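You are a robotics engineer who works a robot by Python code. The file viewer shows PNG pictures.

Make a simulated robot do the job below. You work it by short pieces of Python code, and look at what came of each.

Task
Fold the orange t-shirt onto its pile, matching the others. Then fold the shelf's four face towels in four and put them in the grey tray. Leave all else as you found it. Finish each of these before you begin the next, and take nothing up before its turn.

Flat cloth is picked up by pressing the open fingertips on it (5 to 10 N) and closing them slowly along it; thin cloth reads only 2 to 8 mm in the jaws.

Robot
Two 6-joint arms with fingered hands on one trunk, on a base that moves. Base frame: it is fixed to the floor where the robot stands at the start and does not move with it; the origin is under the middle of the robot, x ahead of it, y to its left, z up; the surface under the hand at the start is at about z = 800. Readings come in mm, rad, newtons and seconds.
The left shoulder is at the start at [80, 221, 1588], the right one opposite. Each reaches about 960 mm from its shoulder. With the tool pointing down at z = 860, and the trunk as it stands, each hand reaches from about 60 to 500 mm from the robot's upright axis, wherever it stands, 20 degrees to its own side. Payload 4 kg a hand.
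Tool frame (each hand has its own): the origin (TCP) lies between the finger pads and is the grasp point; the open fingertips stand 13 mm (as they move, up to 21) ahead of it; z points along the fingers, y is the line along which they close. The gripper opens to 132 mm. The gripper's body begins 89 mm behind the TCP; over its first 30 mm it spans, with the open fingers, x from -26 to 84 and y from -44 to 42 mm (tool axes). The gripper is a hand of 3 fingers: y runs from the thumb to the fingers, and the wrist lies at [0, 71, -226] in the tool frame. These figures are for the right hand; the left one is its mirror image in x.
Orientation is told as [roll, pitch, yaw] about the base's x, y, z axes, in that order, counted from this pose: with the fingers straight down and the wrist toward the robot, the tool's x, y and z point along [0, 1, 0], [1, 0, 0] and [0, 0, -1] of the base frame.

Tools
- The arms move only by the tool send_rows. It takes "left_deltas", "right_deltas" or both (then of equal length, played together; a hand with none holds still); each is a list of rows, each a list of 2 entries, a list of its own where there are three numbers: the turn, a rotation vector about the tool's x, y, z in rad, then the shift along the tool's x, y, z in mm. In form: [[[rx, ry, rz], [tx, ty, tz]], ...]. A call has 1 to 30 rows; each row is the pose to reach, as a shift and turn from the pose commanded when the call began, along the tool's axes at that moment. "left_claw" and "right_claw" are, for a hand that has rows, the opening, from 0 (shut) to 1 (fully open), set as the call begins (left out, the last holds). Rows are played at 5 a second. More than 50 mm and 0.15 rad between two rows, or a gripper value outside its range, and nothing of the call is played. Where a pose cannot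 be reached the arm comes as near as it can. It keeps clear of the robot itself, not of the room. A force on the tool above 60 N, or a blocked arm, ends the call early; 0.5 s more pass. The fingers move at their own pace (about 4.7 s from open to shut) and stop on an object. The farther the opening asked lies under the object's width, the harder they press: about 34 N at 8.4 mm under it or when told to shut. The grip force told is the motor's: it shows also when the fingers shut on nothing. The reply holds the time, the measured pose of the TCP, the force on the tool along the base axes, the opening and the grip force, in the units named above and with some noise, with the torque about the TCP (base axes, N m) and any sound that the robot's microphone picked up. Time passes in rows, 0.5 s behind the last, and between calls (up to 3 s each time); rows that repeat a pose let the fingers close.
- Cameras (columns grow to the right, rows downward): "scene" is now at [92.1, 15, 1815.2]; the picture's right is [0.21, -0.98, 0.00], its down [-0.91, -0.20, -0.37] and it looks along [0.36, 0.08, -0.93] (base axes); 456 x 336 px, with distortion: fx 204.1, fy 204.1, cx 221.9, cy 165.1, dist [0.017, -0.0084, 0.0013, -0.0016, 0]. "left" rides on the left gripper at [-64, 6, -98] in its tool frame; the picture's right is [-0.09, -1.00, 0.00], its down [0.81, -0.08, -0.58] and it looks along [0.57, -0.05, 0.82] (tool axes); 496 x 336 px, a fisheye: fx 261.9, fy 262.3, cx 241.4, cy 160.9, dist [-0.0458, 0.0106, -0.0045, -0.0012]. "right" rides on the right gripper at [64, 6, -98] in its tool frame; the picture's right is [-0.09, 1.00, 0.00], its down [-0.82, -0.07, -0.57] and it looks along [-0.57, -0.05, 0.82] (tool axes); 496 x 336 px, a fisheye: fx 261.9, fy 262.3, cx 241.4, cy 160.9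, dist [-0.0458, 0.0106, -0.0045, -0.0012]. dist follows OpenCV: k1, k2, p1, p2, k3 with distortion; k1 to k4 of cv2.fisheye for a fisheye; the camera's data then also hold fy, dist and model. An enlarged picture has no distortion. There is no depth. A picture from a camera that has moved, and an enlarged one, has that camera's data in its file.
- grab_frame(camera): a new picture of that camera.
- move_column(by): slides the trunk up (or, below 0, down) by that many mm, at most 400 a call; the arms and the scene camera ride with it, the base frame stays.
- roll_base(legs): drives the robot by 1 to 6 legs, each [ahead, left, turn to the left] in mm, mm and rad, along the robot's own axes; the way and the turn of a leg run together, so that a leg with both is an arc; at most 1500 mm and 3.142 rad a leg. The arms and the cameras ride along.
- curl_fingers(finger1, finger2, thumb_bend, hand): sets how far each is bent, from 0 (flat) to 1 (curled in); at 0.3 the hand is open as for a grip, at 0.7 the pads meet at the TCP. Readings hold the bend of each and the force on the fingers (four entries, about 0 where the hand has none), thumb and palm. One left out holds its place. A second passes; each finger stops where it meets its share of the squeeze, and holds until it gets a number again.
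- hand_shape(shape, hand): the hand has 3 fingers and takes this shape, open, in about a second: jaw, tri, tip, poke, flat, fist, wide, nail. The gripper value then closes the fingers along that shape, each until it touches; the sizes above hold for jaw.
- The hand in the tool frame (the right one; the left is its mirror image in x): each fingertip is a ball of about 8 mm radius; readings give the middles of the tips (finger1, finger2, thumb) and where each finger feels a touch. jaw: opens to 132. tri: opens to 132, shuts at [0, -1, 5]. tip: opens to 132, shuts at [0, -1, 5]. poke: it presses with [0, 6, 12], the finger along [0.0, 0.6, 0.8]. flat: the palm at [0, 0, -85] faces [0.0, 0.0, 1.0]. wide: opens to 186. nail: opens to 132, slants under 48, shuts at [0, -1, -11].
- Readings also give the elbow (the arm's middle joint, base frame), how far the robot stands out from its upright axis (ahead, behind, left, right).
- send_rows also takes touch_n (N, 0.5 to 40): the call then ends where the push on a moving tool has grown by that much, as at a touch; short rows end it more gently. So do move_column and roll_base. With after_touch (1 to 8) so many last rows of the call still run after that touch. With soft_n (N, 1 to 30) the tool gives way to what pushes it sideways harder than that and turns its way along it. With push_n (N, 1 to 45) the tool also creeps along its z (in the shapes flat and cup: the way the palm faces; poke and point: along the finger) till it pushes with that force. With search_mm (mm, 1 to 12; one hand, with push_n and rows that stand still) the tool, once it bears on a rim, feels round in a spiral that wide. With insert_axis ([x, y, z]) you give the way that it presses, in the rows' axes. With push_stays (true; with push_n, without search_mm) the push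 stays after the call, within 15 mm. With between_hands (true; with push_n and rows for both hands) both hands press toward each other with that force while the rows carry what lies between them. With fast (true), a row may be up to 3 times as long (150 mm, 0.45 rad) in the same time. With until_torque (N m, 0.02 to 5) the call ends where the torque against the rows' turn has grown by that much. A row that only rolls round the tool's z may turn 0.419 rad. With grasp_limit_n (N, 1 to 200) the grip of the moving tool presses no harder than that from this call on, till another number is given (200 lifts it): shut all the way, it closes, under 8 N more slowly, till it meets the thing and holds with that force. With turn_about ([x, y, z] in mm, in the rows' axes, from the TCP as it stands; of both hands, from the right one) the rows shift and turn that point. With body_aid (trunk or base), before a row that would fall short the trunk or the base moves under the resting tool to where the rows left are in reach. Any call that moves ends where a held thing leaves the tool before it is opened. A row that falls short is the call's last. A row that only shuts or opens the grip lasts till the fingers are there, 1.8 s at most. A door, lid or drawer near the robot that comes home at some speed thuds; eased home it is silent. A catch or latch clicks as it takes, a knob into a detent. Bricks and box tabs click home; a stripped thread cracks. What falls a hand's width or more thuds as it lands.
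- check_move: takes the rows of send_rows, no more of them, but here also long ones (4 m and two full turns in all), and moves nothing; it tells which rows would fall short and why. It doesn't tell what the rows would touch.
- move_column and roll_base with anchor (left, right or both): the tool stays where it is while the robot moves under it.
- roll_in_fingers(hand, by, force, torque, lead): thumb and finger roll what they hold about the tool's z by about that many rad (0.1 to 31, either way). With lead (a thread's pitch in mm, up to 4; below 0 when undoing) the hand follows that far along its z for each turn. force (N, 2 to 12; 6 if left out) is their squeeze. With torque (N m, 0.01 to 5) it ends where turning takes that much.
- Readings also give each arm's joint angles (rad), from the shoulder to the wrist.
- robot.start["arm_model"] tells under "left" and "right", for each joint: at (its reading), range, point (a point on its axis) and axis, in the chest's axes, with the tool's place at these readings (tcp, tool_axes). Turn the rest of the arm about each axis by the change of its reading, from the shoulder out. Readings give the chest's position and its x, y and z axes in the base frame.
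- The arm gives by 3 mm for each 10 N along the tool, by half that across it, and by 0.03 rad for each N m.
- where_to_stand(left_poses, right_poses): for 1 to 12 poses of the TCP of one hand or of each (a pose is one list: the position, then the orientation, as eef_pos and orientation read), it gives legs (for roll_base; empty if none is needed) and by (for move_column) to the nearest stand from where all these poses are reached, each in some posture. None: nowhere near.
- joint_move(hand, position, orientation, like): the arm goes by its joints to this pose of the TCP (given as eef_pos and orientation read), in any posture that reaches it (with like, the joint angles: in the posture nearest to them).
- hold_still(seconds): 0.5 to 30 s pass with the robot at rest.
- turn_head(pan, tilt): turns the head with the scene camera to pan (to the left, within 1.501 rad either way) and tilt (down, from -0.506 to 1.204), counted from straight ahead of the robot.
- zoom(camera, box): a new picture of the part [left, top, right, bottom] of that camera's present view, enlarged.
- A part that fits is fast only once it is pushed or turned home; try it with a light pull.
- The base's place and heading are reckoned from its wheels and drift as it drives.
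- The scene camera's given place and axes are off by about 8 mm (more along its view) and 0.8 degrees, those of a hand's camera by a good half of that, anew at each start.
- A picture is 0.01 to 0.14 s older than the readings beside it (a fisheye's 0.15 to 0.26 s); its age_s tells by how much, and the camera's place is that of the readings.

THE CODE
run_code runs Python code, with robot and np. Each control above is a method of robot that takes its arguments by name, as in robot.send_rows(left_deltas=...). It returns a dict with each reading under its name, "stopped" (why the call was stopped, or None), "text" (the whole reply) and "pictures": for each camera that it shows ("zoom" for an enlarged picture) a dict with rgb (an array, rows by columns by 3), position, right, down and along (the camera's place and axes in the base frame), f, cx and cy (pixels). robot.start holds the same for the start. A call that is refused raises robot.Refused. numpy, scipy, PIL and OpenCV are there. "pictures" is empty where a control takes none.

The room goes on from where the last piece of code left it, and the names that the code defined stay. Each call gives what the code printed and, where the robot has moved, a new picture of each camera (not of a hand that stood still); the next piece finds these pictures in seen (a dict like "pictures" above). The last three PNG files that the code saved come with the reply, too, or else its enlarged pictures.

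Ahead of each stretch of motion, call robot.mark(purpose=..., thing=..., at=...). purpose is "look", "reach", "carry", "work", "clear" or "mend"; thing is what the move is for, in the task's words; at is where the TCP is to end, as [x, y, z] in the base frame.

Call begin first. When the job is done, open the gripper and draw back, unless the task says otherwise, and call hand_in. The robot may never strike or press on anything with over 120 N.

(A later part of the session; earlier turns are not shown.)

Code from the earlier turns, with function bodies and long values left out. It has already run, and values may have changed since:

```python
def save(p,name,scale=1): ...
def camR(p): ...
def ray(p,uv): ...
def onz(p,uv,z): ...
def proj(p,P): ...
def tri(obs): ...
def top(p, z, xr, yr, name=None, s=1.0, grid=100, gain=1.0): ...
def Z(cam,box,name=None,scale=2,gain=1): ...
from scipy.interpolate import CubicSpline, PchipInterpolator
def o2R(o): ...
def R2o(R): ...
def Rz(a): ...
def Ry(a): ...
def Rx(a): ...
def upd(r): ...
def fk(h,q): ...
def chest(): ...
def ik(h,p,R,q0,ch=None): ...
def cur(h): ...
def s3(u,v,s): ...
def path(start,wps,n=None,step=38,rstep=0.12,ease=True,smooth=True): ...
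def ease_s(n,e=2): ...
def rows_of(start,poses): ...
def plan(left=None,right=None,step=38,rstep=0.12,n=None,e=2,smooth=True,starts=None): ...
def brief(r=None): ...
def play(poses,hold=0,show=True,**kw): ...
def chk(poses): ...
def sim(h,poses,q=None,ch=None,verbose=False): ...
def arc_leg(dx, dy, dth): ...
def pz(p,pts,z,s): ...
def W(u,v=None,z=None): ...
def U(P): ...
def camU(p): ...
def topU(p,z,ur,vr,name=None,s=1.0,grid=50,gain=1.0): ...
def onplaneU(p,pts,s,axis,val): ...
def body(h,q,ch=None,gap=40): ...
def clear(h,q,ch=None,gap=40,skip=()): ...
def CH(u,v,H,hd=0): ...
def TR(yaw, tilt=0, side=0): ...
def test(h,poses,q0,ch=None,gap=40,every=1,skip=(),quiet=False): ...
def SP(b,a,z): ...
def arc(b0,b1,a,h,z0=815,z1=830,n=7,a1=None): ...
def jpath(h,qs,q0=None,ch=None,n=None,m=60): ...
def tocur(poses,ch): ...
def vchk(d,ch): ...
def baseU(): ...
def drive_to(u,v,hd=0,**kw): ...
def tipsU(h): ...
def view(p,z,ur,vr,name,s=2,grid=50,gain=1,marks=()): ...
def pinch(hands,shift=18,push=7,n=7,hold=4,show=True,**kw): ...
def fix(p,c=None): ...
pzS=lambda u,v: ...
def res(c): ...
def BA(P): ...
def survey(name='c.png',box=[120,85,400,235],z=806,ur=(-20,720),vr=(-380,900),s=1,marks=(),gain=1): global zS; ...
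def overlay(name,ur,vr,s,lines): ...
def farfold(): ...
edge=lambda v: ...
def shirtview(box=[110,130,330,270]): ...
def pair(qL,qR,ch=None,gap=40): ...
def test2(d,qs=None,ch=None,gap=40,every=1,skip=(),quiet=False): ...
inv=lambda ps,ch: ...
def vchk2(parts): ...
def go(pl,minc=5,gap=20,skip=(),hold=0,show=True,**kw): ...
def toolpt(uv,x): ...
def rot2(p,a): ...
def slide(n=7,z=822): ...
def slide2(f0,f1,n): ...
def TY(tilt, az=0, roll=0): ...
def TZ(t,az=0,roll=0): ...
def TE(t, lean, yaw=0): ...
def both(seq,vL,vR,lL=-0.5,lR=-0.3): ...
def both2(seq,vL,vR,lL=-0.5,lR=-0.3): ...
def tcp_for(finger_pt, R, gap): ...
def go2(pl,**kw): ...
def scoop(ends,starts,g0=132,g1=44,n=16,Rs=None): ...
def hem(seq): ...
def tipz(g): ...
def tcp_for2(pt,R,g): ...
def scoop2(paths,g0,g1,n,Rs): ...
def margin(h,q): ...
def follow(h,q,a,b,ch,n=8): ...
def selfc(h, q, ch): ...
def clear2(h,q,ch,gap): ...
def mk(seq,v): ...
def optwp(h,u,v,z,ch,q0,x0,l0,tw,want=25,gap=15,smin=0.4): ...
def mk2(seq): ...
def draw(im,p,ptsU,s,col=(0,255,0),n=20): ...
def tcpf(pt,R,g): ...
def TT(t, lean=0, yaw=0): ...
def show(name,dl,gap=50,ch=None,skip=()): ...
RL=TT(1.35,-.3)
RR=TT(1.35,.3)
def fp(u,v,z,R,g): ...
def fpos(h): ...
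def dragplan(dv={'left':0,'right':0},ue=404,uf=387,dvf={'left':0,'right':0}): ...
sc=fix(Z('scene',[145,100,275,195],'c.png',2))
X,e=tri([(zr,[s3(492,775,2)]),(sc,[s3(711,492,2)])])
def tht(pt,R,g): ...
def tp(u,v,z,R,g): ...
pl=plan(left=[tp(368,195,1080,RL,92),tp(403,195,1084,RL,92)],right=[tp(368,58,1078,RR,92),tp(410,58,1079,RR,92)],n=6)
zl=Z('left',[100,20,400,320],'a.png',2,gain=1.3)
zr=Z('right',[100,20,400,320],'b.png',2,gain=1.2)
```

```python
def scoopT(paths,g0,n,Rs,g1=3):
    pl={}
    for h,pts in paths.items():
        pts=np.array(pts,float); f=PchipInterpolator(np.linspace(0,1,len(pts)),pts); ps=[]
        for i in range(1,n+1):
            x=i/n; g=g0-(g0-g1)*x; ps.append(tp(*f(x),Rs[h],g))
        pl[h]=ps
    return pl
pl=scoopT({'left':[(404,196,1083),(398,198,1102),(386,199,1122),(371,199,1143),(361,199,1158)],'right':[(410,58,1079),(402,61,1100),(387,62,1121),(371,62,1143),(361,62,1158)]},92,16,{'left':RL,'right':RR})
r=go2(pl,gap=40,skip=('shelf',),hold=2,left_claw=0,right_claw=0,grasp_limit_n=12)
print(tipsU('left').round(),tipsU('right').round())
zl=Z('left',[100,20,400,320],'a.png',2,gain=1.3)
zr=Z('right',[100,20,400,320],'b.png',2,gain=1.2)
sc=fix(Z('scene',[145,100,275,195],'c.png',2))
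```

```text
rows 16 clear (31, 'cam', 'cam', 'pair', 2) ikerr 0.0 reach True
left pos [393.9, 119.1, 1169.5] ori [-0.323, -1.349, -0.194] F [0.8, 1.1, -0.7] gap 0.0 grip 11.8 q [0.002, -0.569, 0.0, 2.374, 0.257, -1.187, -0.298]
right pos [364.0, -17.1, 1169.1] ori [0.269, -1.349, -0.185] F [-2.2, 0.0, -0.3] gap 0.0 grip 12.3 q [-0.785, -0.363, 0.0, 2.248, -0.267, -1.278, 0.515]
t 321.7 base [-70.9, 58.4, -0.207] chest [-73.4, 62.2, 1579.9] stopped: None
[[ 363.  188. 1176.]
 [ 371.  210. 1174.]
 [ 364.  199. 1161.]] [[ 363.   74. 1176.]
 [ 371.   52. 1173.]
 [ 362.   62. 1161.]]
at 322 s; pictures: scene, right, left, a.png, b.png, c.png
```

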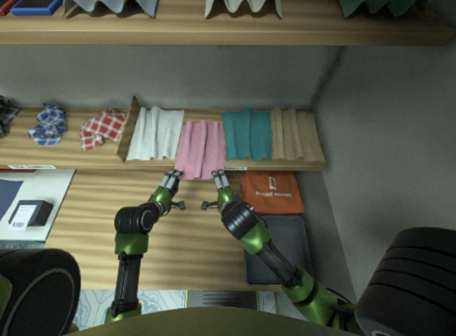

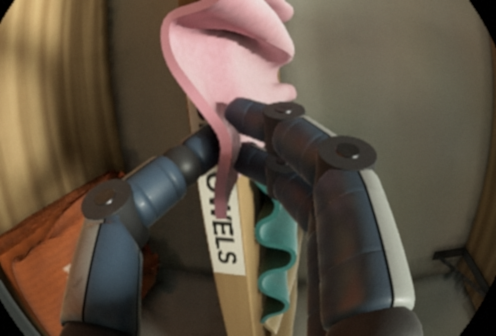

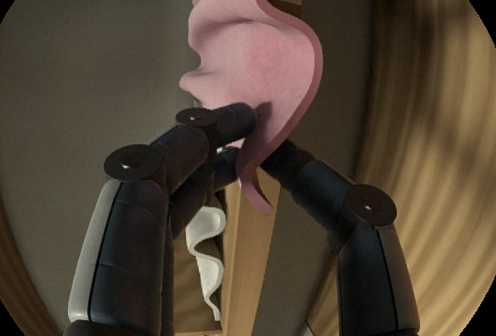

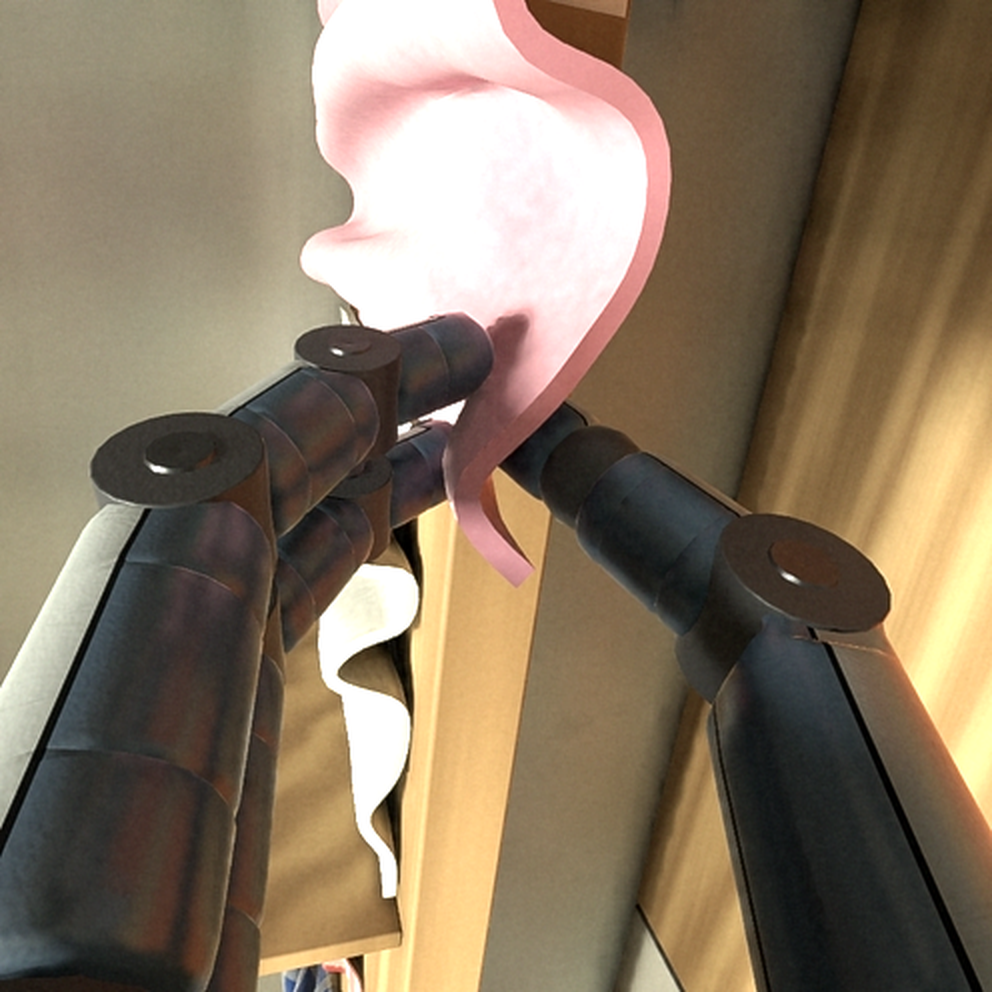

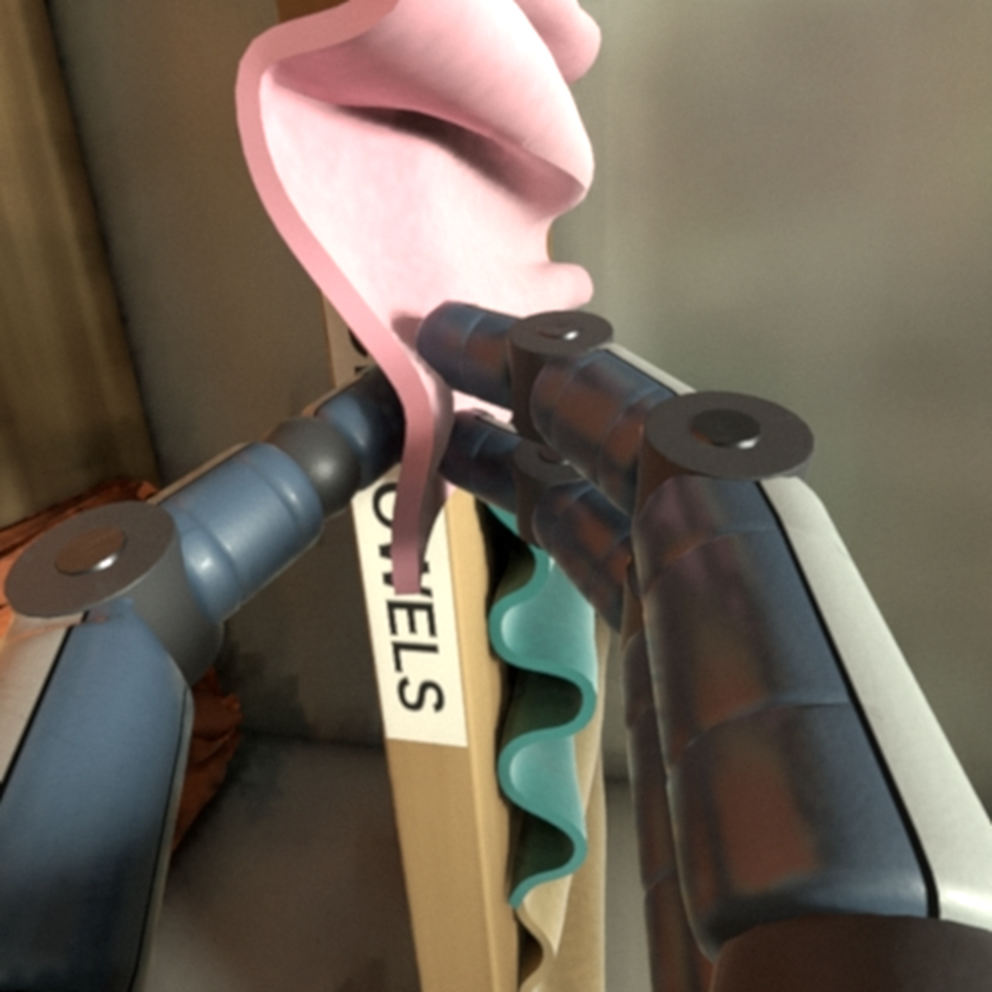

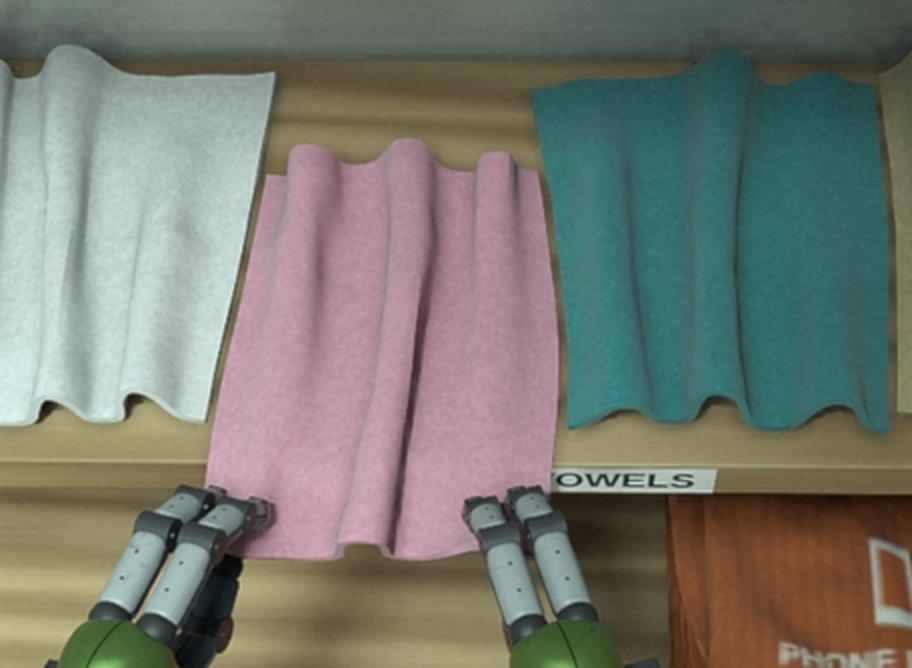

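```python
ptsL=[(525,575),(480,520),(465,480),(500,440),(560,390),(620,310),(655,210),(660,140),(625,85),(545,50),(510,0)]
ptsR=[(407,592),(415,480),(420,410),(370,335),(290,230),(255,140),(250,70),(280,40),(370,10)]
for u in (338,345):
    A=onplaneU(zl,ptsL,2,0,u); B=onplaneU(zr,ptsR,2,0,u)
    print(u,A[:,1:].round().tolist(),np.linalg.norm(np.diff(A,axis=0),axis=1).sum()); print(B[:,1:].round().tolist(),np.linalg.norm(np.diff(B,axis=0),axis=1).sum())
print(onplaneU(sc,[(290,558),(430,556)],2,2,1140).round(),onplaneU(sc,[(362,543)],2,2,1165).round(),onplaneU(sc,[(265,175),(538,175)],2,2,1163).round())
zl2=Z('left',[0,0,496,336],'a.png',2,gain=1.2)
```

```text
338 [[219.0, 1161.0], [209.0, 1170.0], [202.0, 1173.0], [196.0, 1168.0], [187.0, 1159.0], [175.0, 1152.0], [160.0, 1149.0], [151.0, 1150.0], [145.0, 1157.0], [143.0, 1169.0], [138.0, 1174.0]] 109.10472733216223
[[39.0, 1163.0], [60.0, 1167.0], [71.0, 1169.0], [83.0, 1162.0], [99.0, 1152.0], [111.0, 1149.0], [120.0, 1150.0], [122.0, 1155.0], [124.0, 1168.0]] 105.51452704687652
345 [[224.0, 1158.0], [212.0, 1168.0], [205.0, 1171.0], [198.0, 1166.0], [189.0, 1156.0], [175.0, 1148.0], [159.0, 1144.0], [149.0, 1146.0], [143.0, 1153.0], [141.0, 1166.0], [136.0, 1172.0]] 117.86070655951048
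[[35.0, 1161.0], [57.0, 1165.0], [69.0, 1167.0], [82.0, 1160.0], [99.0, 1148.0], [112.0, 1145.0], [122.0, 1146.0], [125.0, 1151.0], [126.0, 1165.0]] 113.92736020668437
[[ 358.  174. 1140.]
 [ 360.  101. 1140.]] [[ 354.  134. 1165.]] [[ 597.  208. 1163.]
 [ 598.   47. 1163.]]
at 322 s; pictures: a.png
```

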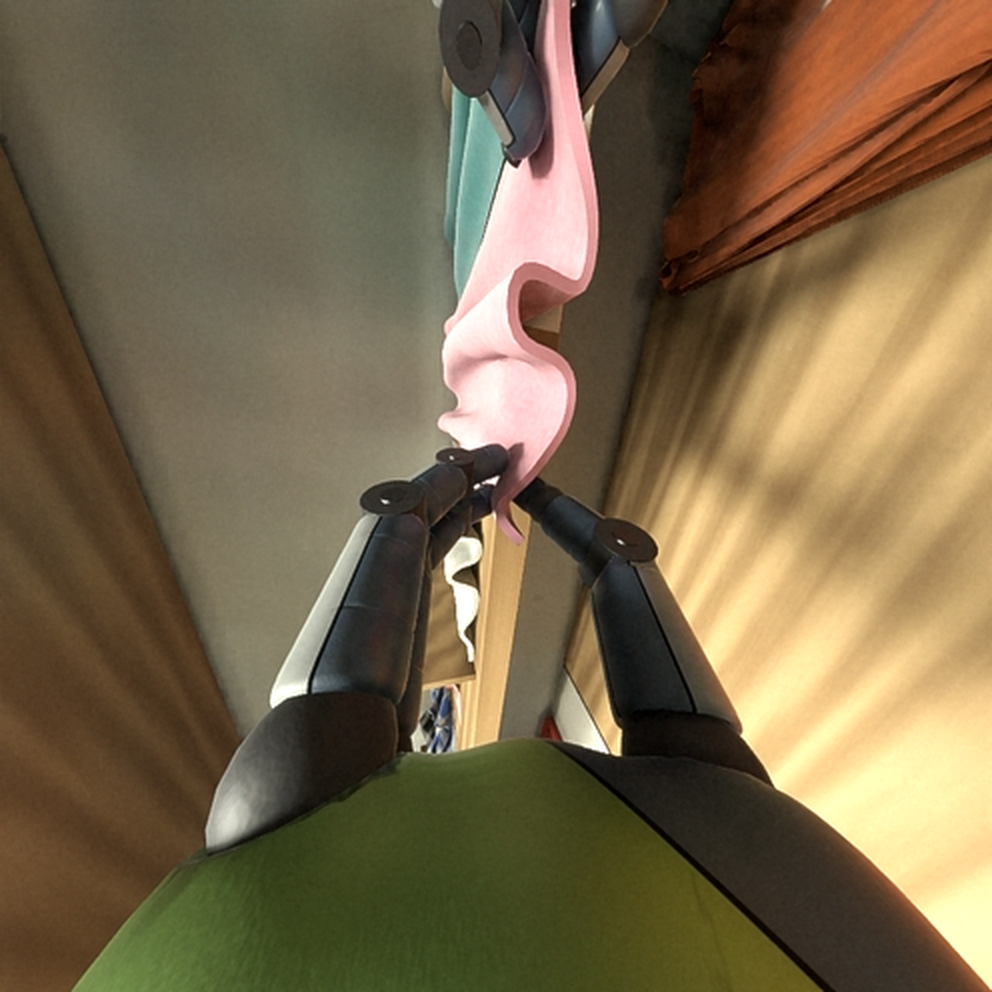

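```python
def two(seq,vc,lL=-.3,lR=.3):
    return dict(left=[(W(u,vc+s/2,z),TT(t,lL)) for u,z,t,s in seq],right=[(W(u,vc-s/2,z),TT(t,lR)) for u,z,t,s in seq])
w=two([(333,1158,1.18,148)],133); w2=two([(302,1112,.95,174),(272,1058,.72,186)],138)
pl=plan(left=w['left']+w2['left'],right=w['right']+w2['right'],n=14)
q=test2(pl,gap=5,every=3)
robot.mark(purpose='carry',thing='pink face towel',at=list(W(272,231,1058)))
r=go2(pl,gap=5,hold=2)
zl=Z('left',[0,0,496,336],'a.png',2,gain=1.2)
zr=Z('right',[0,0,496,336],'b.png',2,gain=1.2)
sc=fix(Z('scene',[120,100,300,250],'c.png',2))
```

```text
l [ 357  201 1169] [ 0.01 -0.56  2.38  0.26 -1.22 -0.3 ] e0 (28, 'fing', 'shelf') r [ 356   61 1169] [-0.78 -0.36  2.25 -0.25 -1.3   0.51] e0 (28, 'fing', 'shelf') (32, 'cam', 'cam')
 l [ 335  206 1159] [ 0.04 -0.57  2.42  0.25 -1.41 -0.28] e0 (45, 'fing', 'shelf') r [ 335   59 1159] [-0.79 -0.36  2.3  -0.16 -1.45  0.52] e0 (34, 'upper', 'right') (39, 'cam', 'cam')
 l [ 313  219 1131] [ 0.11 -0.55  2.41  0.26 -1.58 -0.31] e0 (65, 'fing', 'shelf') r [ 313   54 1132] [-0.76 -0.36  2.3  -0.05 -1.55  0.53] e0 (34, 'upper', 'right') (57, 'cam', 'cam')
 l [ 292  228 1096] [ 0.16 -0.53  2.36  0.25 -1.71 -0.33] e0 (90, 'fing', 'shelf') r [ 292   49 1096] [-0.72 -0.36  2.26  0.07 -1.62  0.53] e0 (36, 'upper', 'right') (71, 'cam', 'cam')
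 l [ 274  231 1062] [ 0.16 -0.51  2.29  0.23 -1.8  -0.32] e0 (120, 'fing', 'shelf') r [ 274   45 1062] [-0.69 -0.36  2.2   0.17 -1.68  0.52] e0 (40, 'upper', 'right') (77, 'cam', 'cam')
 l [ 272  231 1058] [ 0.16 -0.5   2.28  0.23 -1.81 -0.31] e0 (123, 'fing', 'shelf') r [ 272   45 1058] [-0.68 -0.36  2.19  0.18 -1.68  0.52] e0 (41, 'upper', 'right') (78, 'cam', 'cam')
max err 0.0 jump 0.07 {'left': (28, 'fing', 'shelf'), 'right': (28, 'fing', 'shelf'), 'pair': (32, 'cam', 'cam')}
rows 14 clear (28, 'fing', 'shelf', 'left', 0) ikerr 0.0 reach True
left pos [315.1, 166.7, 1057.4] ori [-0.298, -0.723, -0.209] F [0.3, 0.0, 0.3] gap 0.0 grip 11.7 q [0.148, -0.515, 0.0, 2.286, 0.23, -1.798, -0.297]
right pos [275.2, -13.4, 1058.4] ori [0.305, -0.723, -0.223] F [0.1, 0.4, -0.6] gap 0.0 grip 11.7 q [-0.684, -0.367, 0.0, 2.196, 0.178, -1.676, 0.532]
t 325.2 base [-70.9, 58.4, -0.207] chest [-73.6, 62.2, 1580.0] stopped: None
at 327 s; pictures: scene, right, left, a.png, b.png, c.png
```

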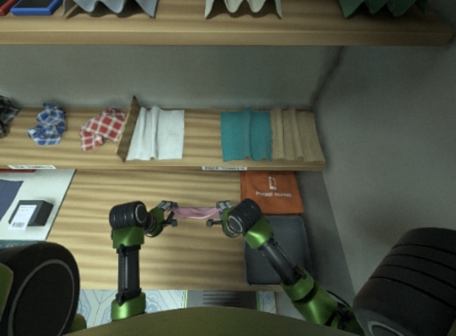

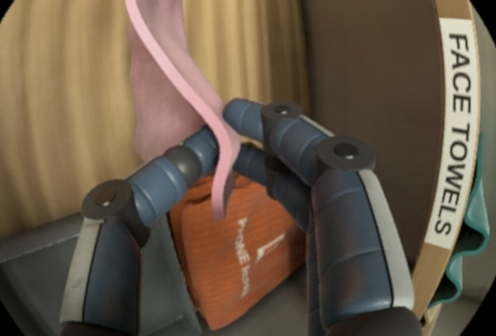

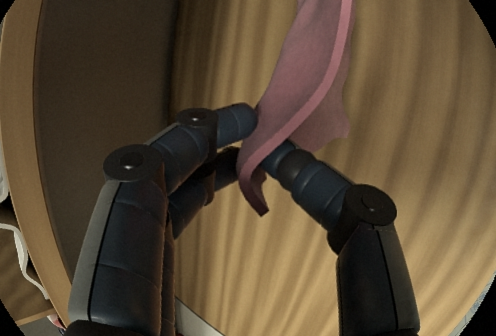

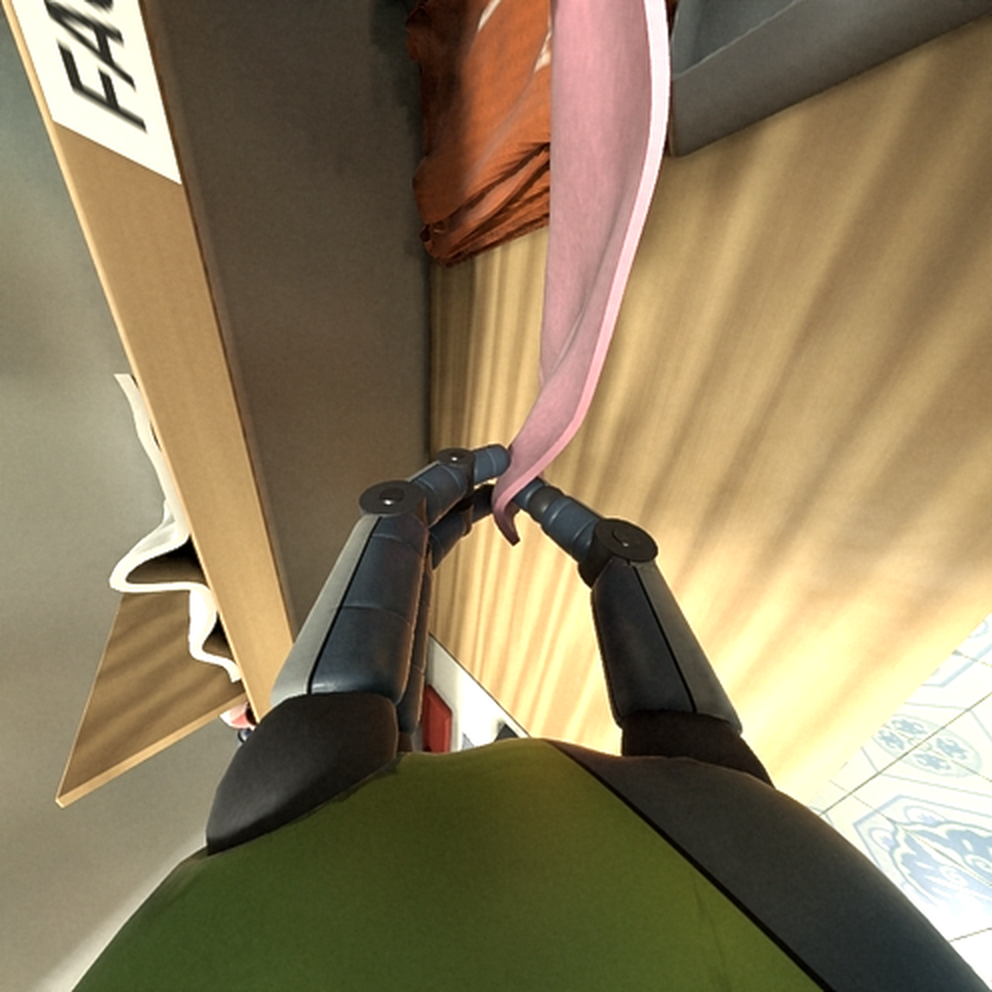

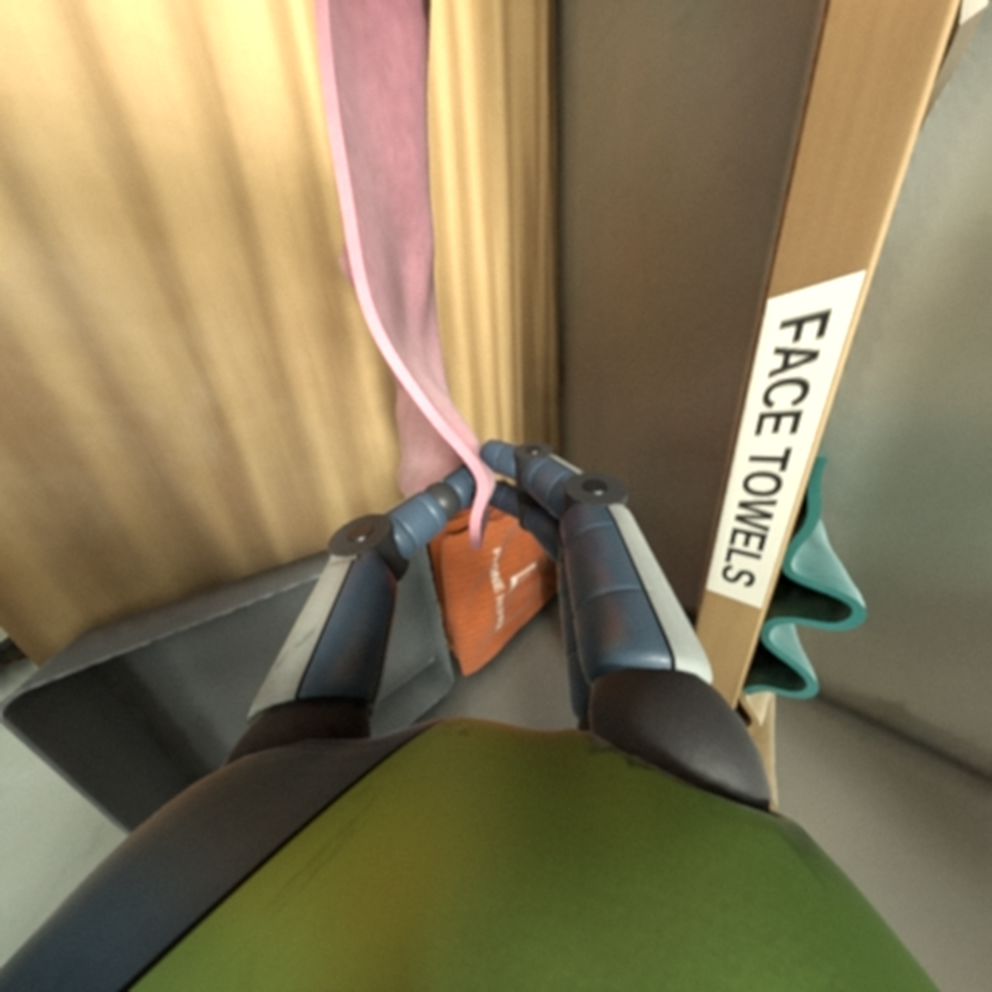

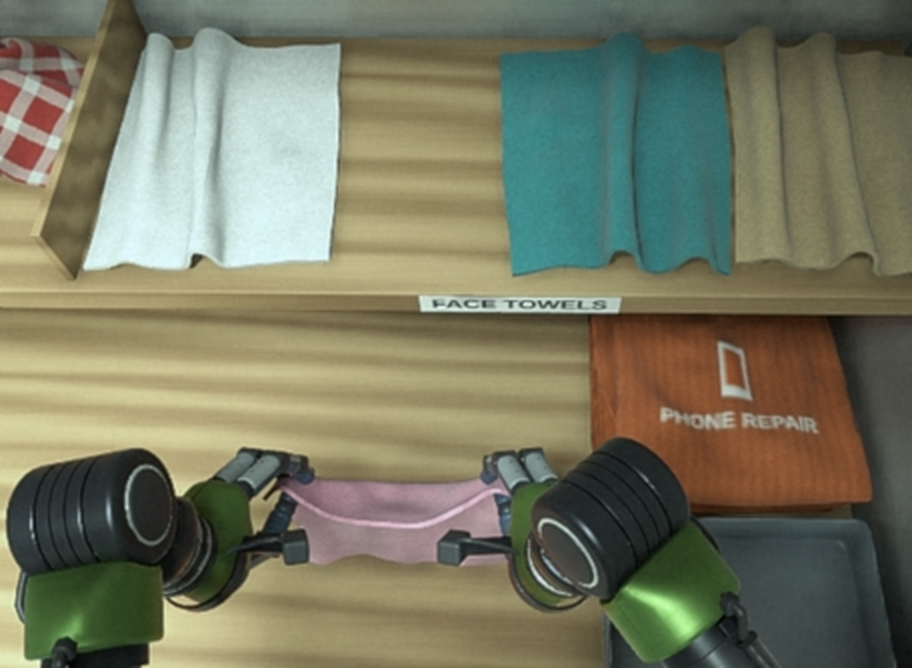

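```python
sc2=fix(Z('scene',[160,190,240,245],'c.png',2))
zl2=Z('left',[230,0,420,190],'a.png',2,gain=1.3)
zr2=Z('right',[100,0,290,190],'b.png',2,gain=1.2)
print(U(np.array(zl2['position'])),U(np.array(zr2['position'])))
```

```text
[ 202.56094193  198.28099961 1145.7       ] [ 201.45865606   78.18068751 1146.6       ]
at 332 s; pictures: c.png, a.png, b.png
```

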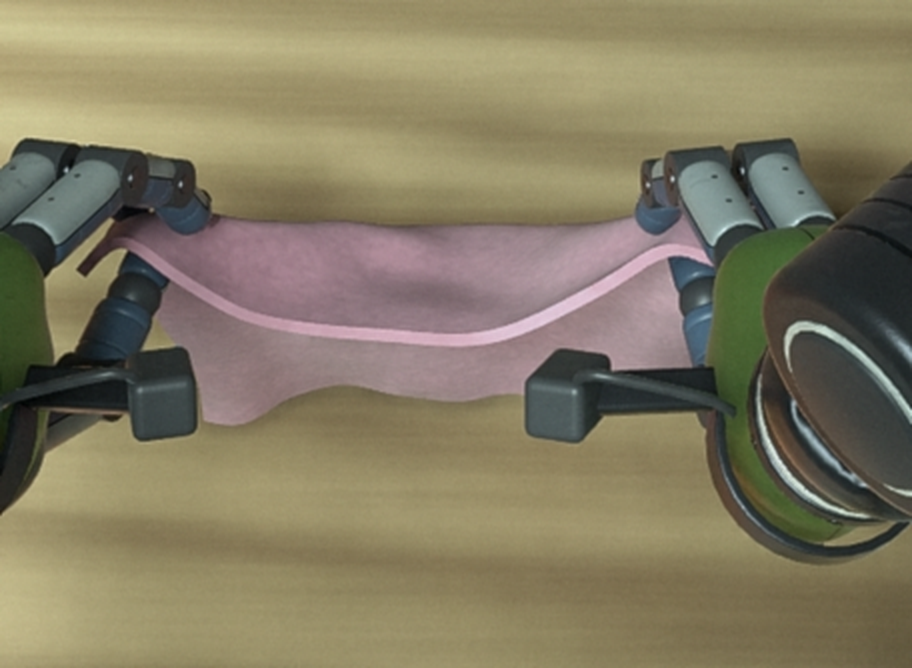

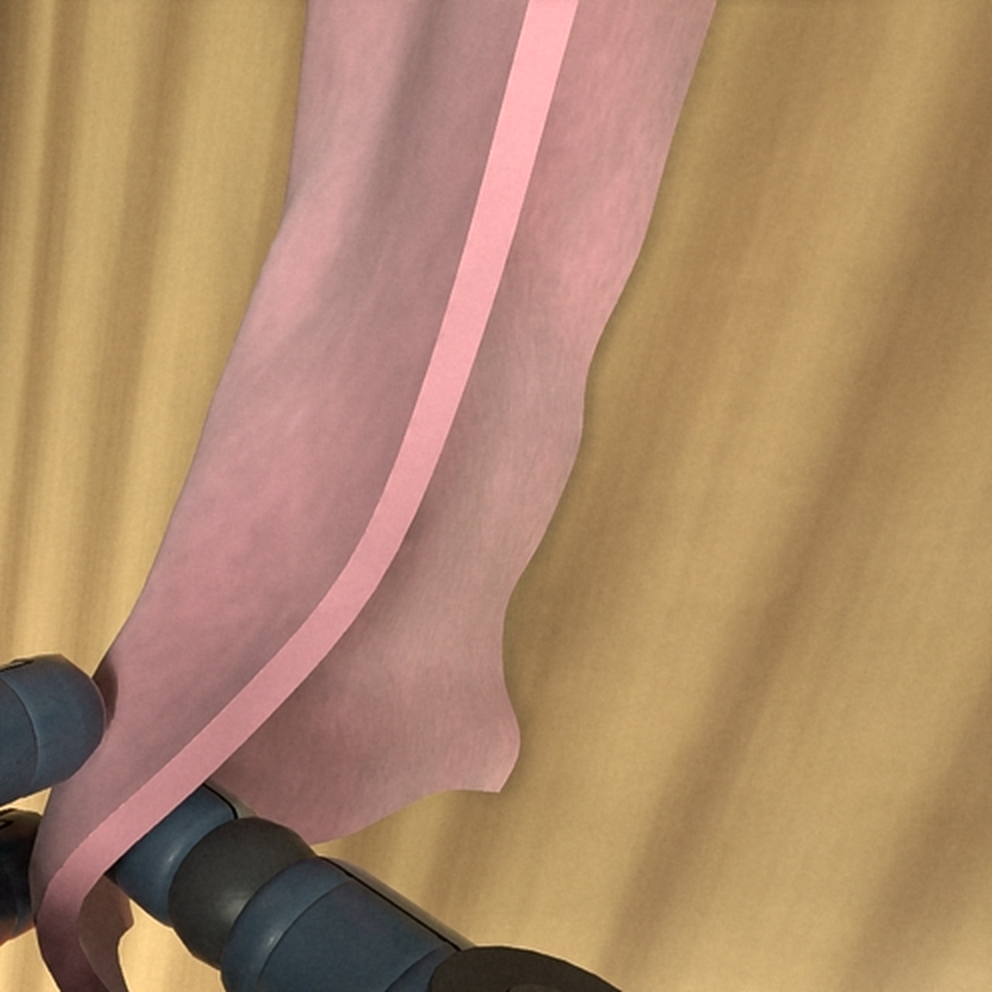

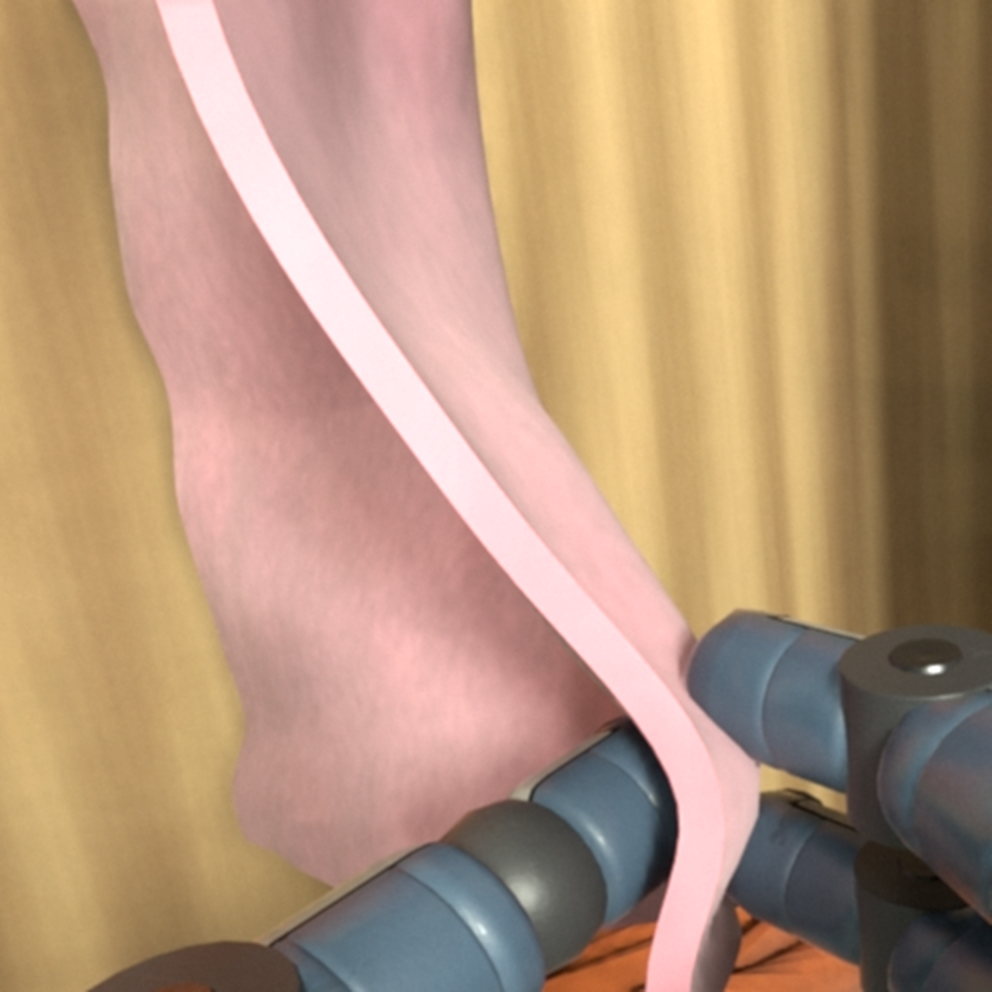

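```python
X,e=tri([(zl2,[s3(500,792,2)]),(sc2,[s3(204,420,2)])]); print('L corner',U(X).round(1),np.round(e,1))
for z in (803,815,825): print(z,onplaneU(zl2,[(500,792),(520,740),(505,620),(585,400),(645,240),(715,0)],2,2,z).round()[:,:2].tolist(),onplaneU(sc2,[(204,420),(240,425),(340,386),(470,401)],2,2,z).round()[:,:2].tolist(),onplaneU(zr2,[(245,840),(235,790),(175,450),(110,180)],2,2,z).round()[:,:2].tolist())
print(tipsU('left').round(),tipsU('right').round())
```

```text
L corner [276.8 260.2 793.2] [1.5 1.5]
803 [[273.0, 259.0], [271.0, 240.0], [285.0, 202.0], [278.0, 134.0], [272.0, 92.0], [270.0, 36.0]] [[276.0, 258.0], [274.0, 242.0], [291.0, 201.0], [285.0, 145.0]] [[267.0, 2.0], [268.0, 18.0], [275.0, 115.0], [276.0, 182.0]]
815 [[271.0, 257.0], [269.0, 239.0], [282.0, 201.0], [275.0, 137.0], [270.0, 96.0], [268.0, 42.0]] [[273.0, 255.0], [271.0, 240.0], [288.0, 199.0], [282.0, 144.0]] [[265.0, 5.0], [266.0, 20.0], [273.0, 114.0], [273.0, 178.0]]
825 [[269.0, 255.0], [267.0, 237.0], [280.0, 201.0], [273.0, 138.0], [268.0, 99.0], [266.0, 46.0]] [[271.0, 253.0], [269.0, 238.0], [285.0, 198.0], [279.0, 143.0]] [[263.0, 7.0], [264.0, 22.0], [270.0, 113.0], [271.0, 175.0]]
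[[ 279.  217. 1060.]
 [ 285.  240. 1055.]
 [ 271.  229. 1048.]] [[ 278.   59. 1061.]
 [ 283.   36. 1056.]
 [ 270.   47. 1050.]]
at 332 s; pictures: none, as the robot has not moved
```

```python
robot.mark(purpose='work',thing='pink face towel',at=list(W(300,234,822)))
w=two([(276,1043,.72,190),(292,1026,.72,192),(320,998,.72,192),(356,960,.72,192),(392,922,.72,192)],138)
r=go2(plan(**w,n=11),gap=5)
zl=Z('left',[0,0,496,336],'a.png',2,gain=1.2)
zr=Z('right',[0,0,496,336],'b.png',2,gain=1.2)
sc=fix(Z('scene',[150,165,250,240],'c.png',2))
```

```text
rows 11 clear (39, 'wrist', 'shelf', 'right', 10) ikerr 0.0 reach True
left pos [433.1, 144.9, 922.2] ori [-0.3, -0.721, -0.218] F [-0.3, 0.2, 0.4] gap 0.0 grip 12.1 q [0.103, -0.169, 0.0, 1.639, 0.227, -1.494, -0.33]
right pos [391.9, -42.0, 921.1] ori [0.305, -0.712, -0.213] F [-0.6, 0.2, 0.1] gap 0.0 grip 11.7 q [-0.447, -0.086, 0.0, 1.555, 0.216, -1.379, 0.222]
t 334.3 base [-70.9, 58.4, -0.207] chest [-71.8, 62.2, 1580.0] stopped: None
at 334 s; pictures: scene, right, left, a.png, b.png, c.png
```

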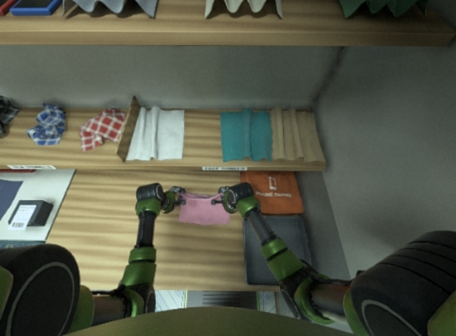

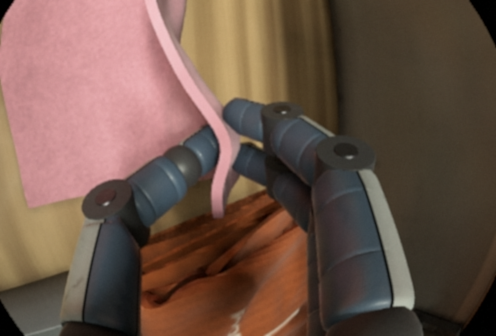

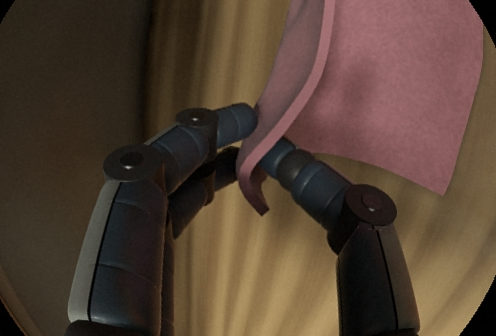

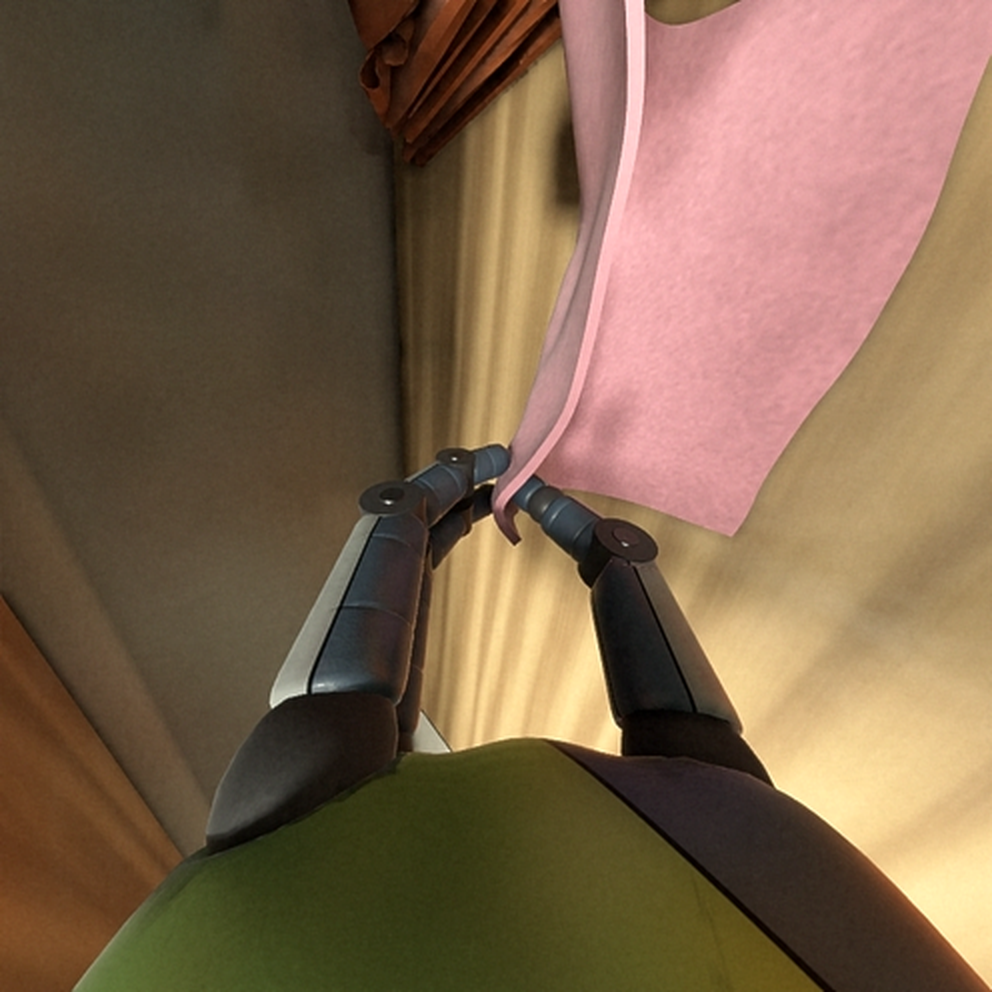

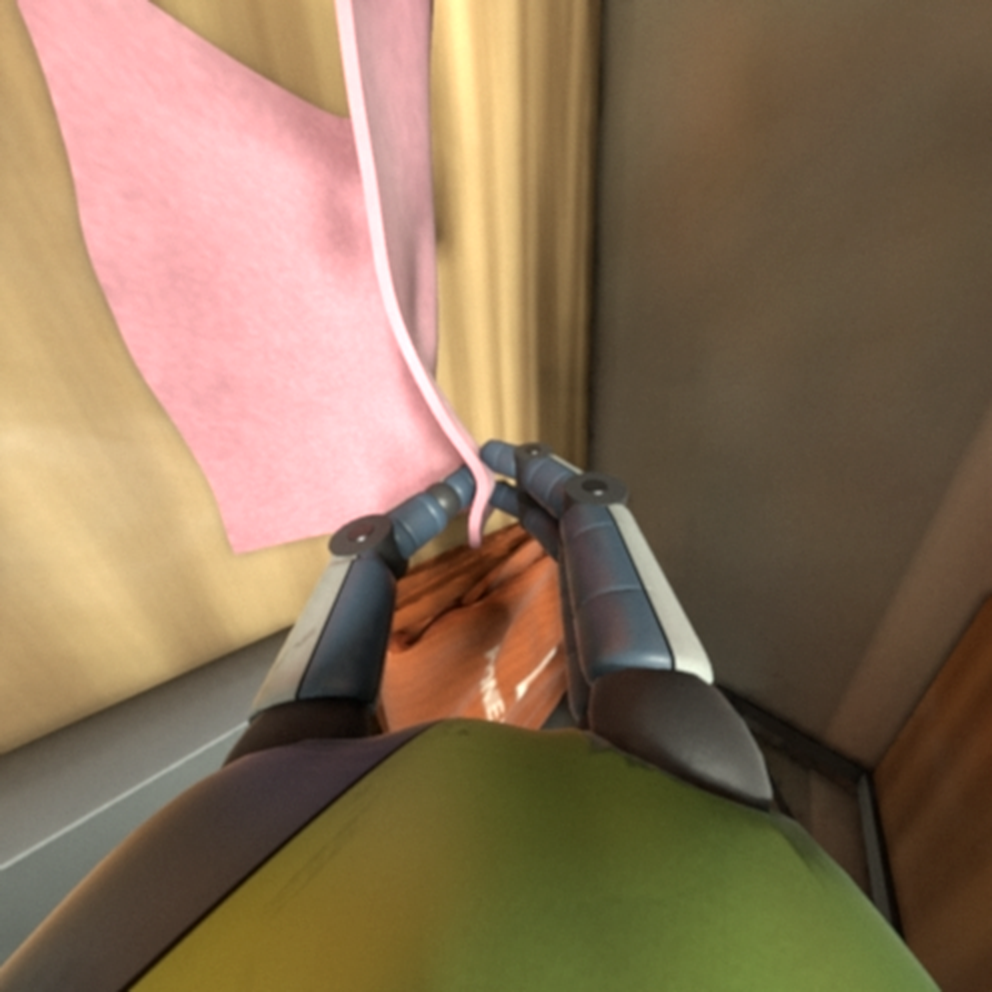

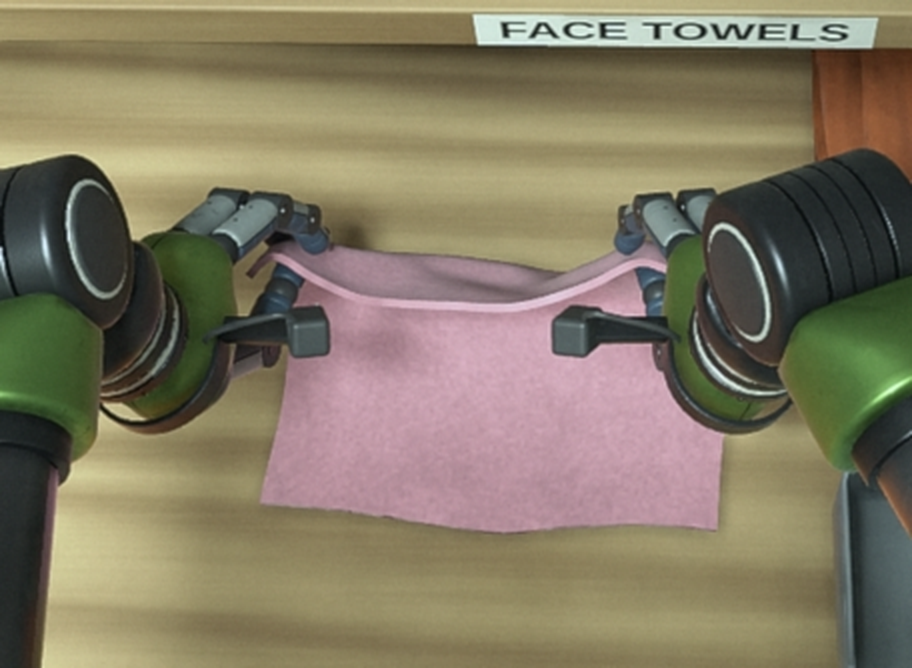

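```python
print('scene',onplaneU(sc,[(261,502),(380,517),(500,532),(610,525),(718,529)],2,2,804).round())
print('left',onplaneU(zl,[(735,536),(850,365),(935,210)],2,2,804).round(),'side',onplaneU(zl,[(640,505),(560,487)],2,2,804).round())
print('right',onplaneU(zr,[(234,552),(130,360),(80,220)],2,2,804).round(),'side',onplaneU(zr,[(330,535)],2,2,804).round())
print(tipsU('left').round(),tipsU('right').round())
```

```text
scene [[294. 258. 804.]
 [286. 192. 804.]
 [279. 126. 804.]
 [283.  66. 804.]
 [281.   7. 804.]]
left [[285. 259. 804.]
 [273. 161. 804.]
 [271. 104. 804.]] side [[341. 254. 804.]
 [408. 256. 804.]]
right [[271.  12. 804.]
 [268. 118. 804.]
 [273. 171. 804.]] side [[320.   5. 804.]]
[[399. 221. 924.]
 [405. 244. 919.]
 [391. 233. 913.]] [[398.  56. 924.]
 [403.  33. 919.]
 [390.  44. 913.]]
at 334 s; pictures: none, as the robot has not moved
```

```python
def foldback(uL,uR,vL,vR,lL=-.3,lR=.3,tf=.95):
    o={}
    for h,ue,ve,l in (('left',uL,vL,lL),('right',uR,vR,lR)):
        x=U(cur(h)[0]); o[h]=[(W(ue+(x[0]-ue)*a,x[1]+(ve-x[1])*min(1,(1-a)*1.6),824+(x[2]-824)*b),TT(.72+(tf-.72)*(1-a),l)) for a,b in ((.72,.84),(.39,.6),(.14,.32),(.02,.11),(0,0))]
    return o
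pl=plan(**foldback(306,293,232,38),n=12)
r=go2(pl,gap=5,minc=0)
zl=Z('left',[0,0,496,336],'a.png',2,gain=1.2)
zr=Z('right',[0,0,496,336],'b.png',2,gain=1.2)
sc=fix(Z('scene',[150,165,250,240],'c.png',2))
print(tipsU('left').round(),tipsU('right').round())
```

```text
rows 12 clear (11, 'flange', 'tray', 'right', 11) ikerr 0.0 reach True
left pos [348.0, 160.7, 824.2] ori [-0.305, -0.948, -0.211] F [-0.1, 0.8, 0.1] gap 0.0 grip 12.5 q [0.173, -0.351, 0.0, 1.386, 0.349, -0.883, -0.606]
right pos [294.6, -26.0, 824.0] ori [0.29, -0.953, -0.211] F [-1.0, 0.2, -0.1] gap 0.0 grip 11.8 q [-0.733, -0.262, 0.0, 1.319, 0.016, -0.737, 0.51]
t 337.2 base [-70.9, 58.4, -0.207] chest [-73.0, 62.3, 1580.0] stopped: None
[[312. 218. 828.]
 [318. 241. 824.]
 [307. 230. 815.]] [[299.  51. 828.]
 [305.  28. 824.]
 [293.  39. 816.]]
at 337 s; pictures: scene, right, left, a.png, b.png, c.png
```

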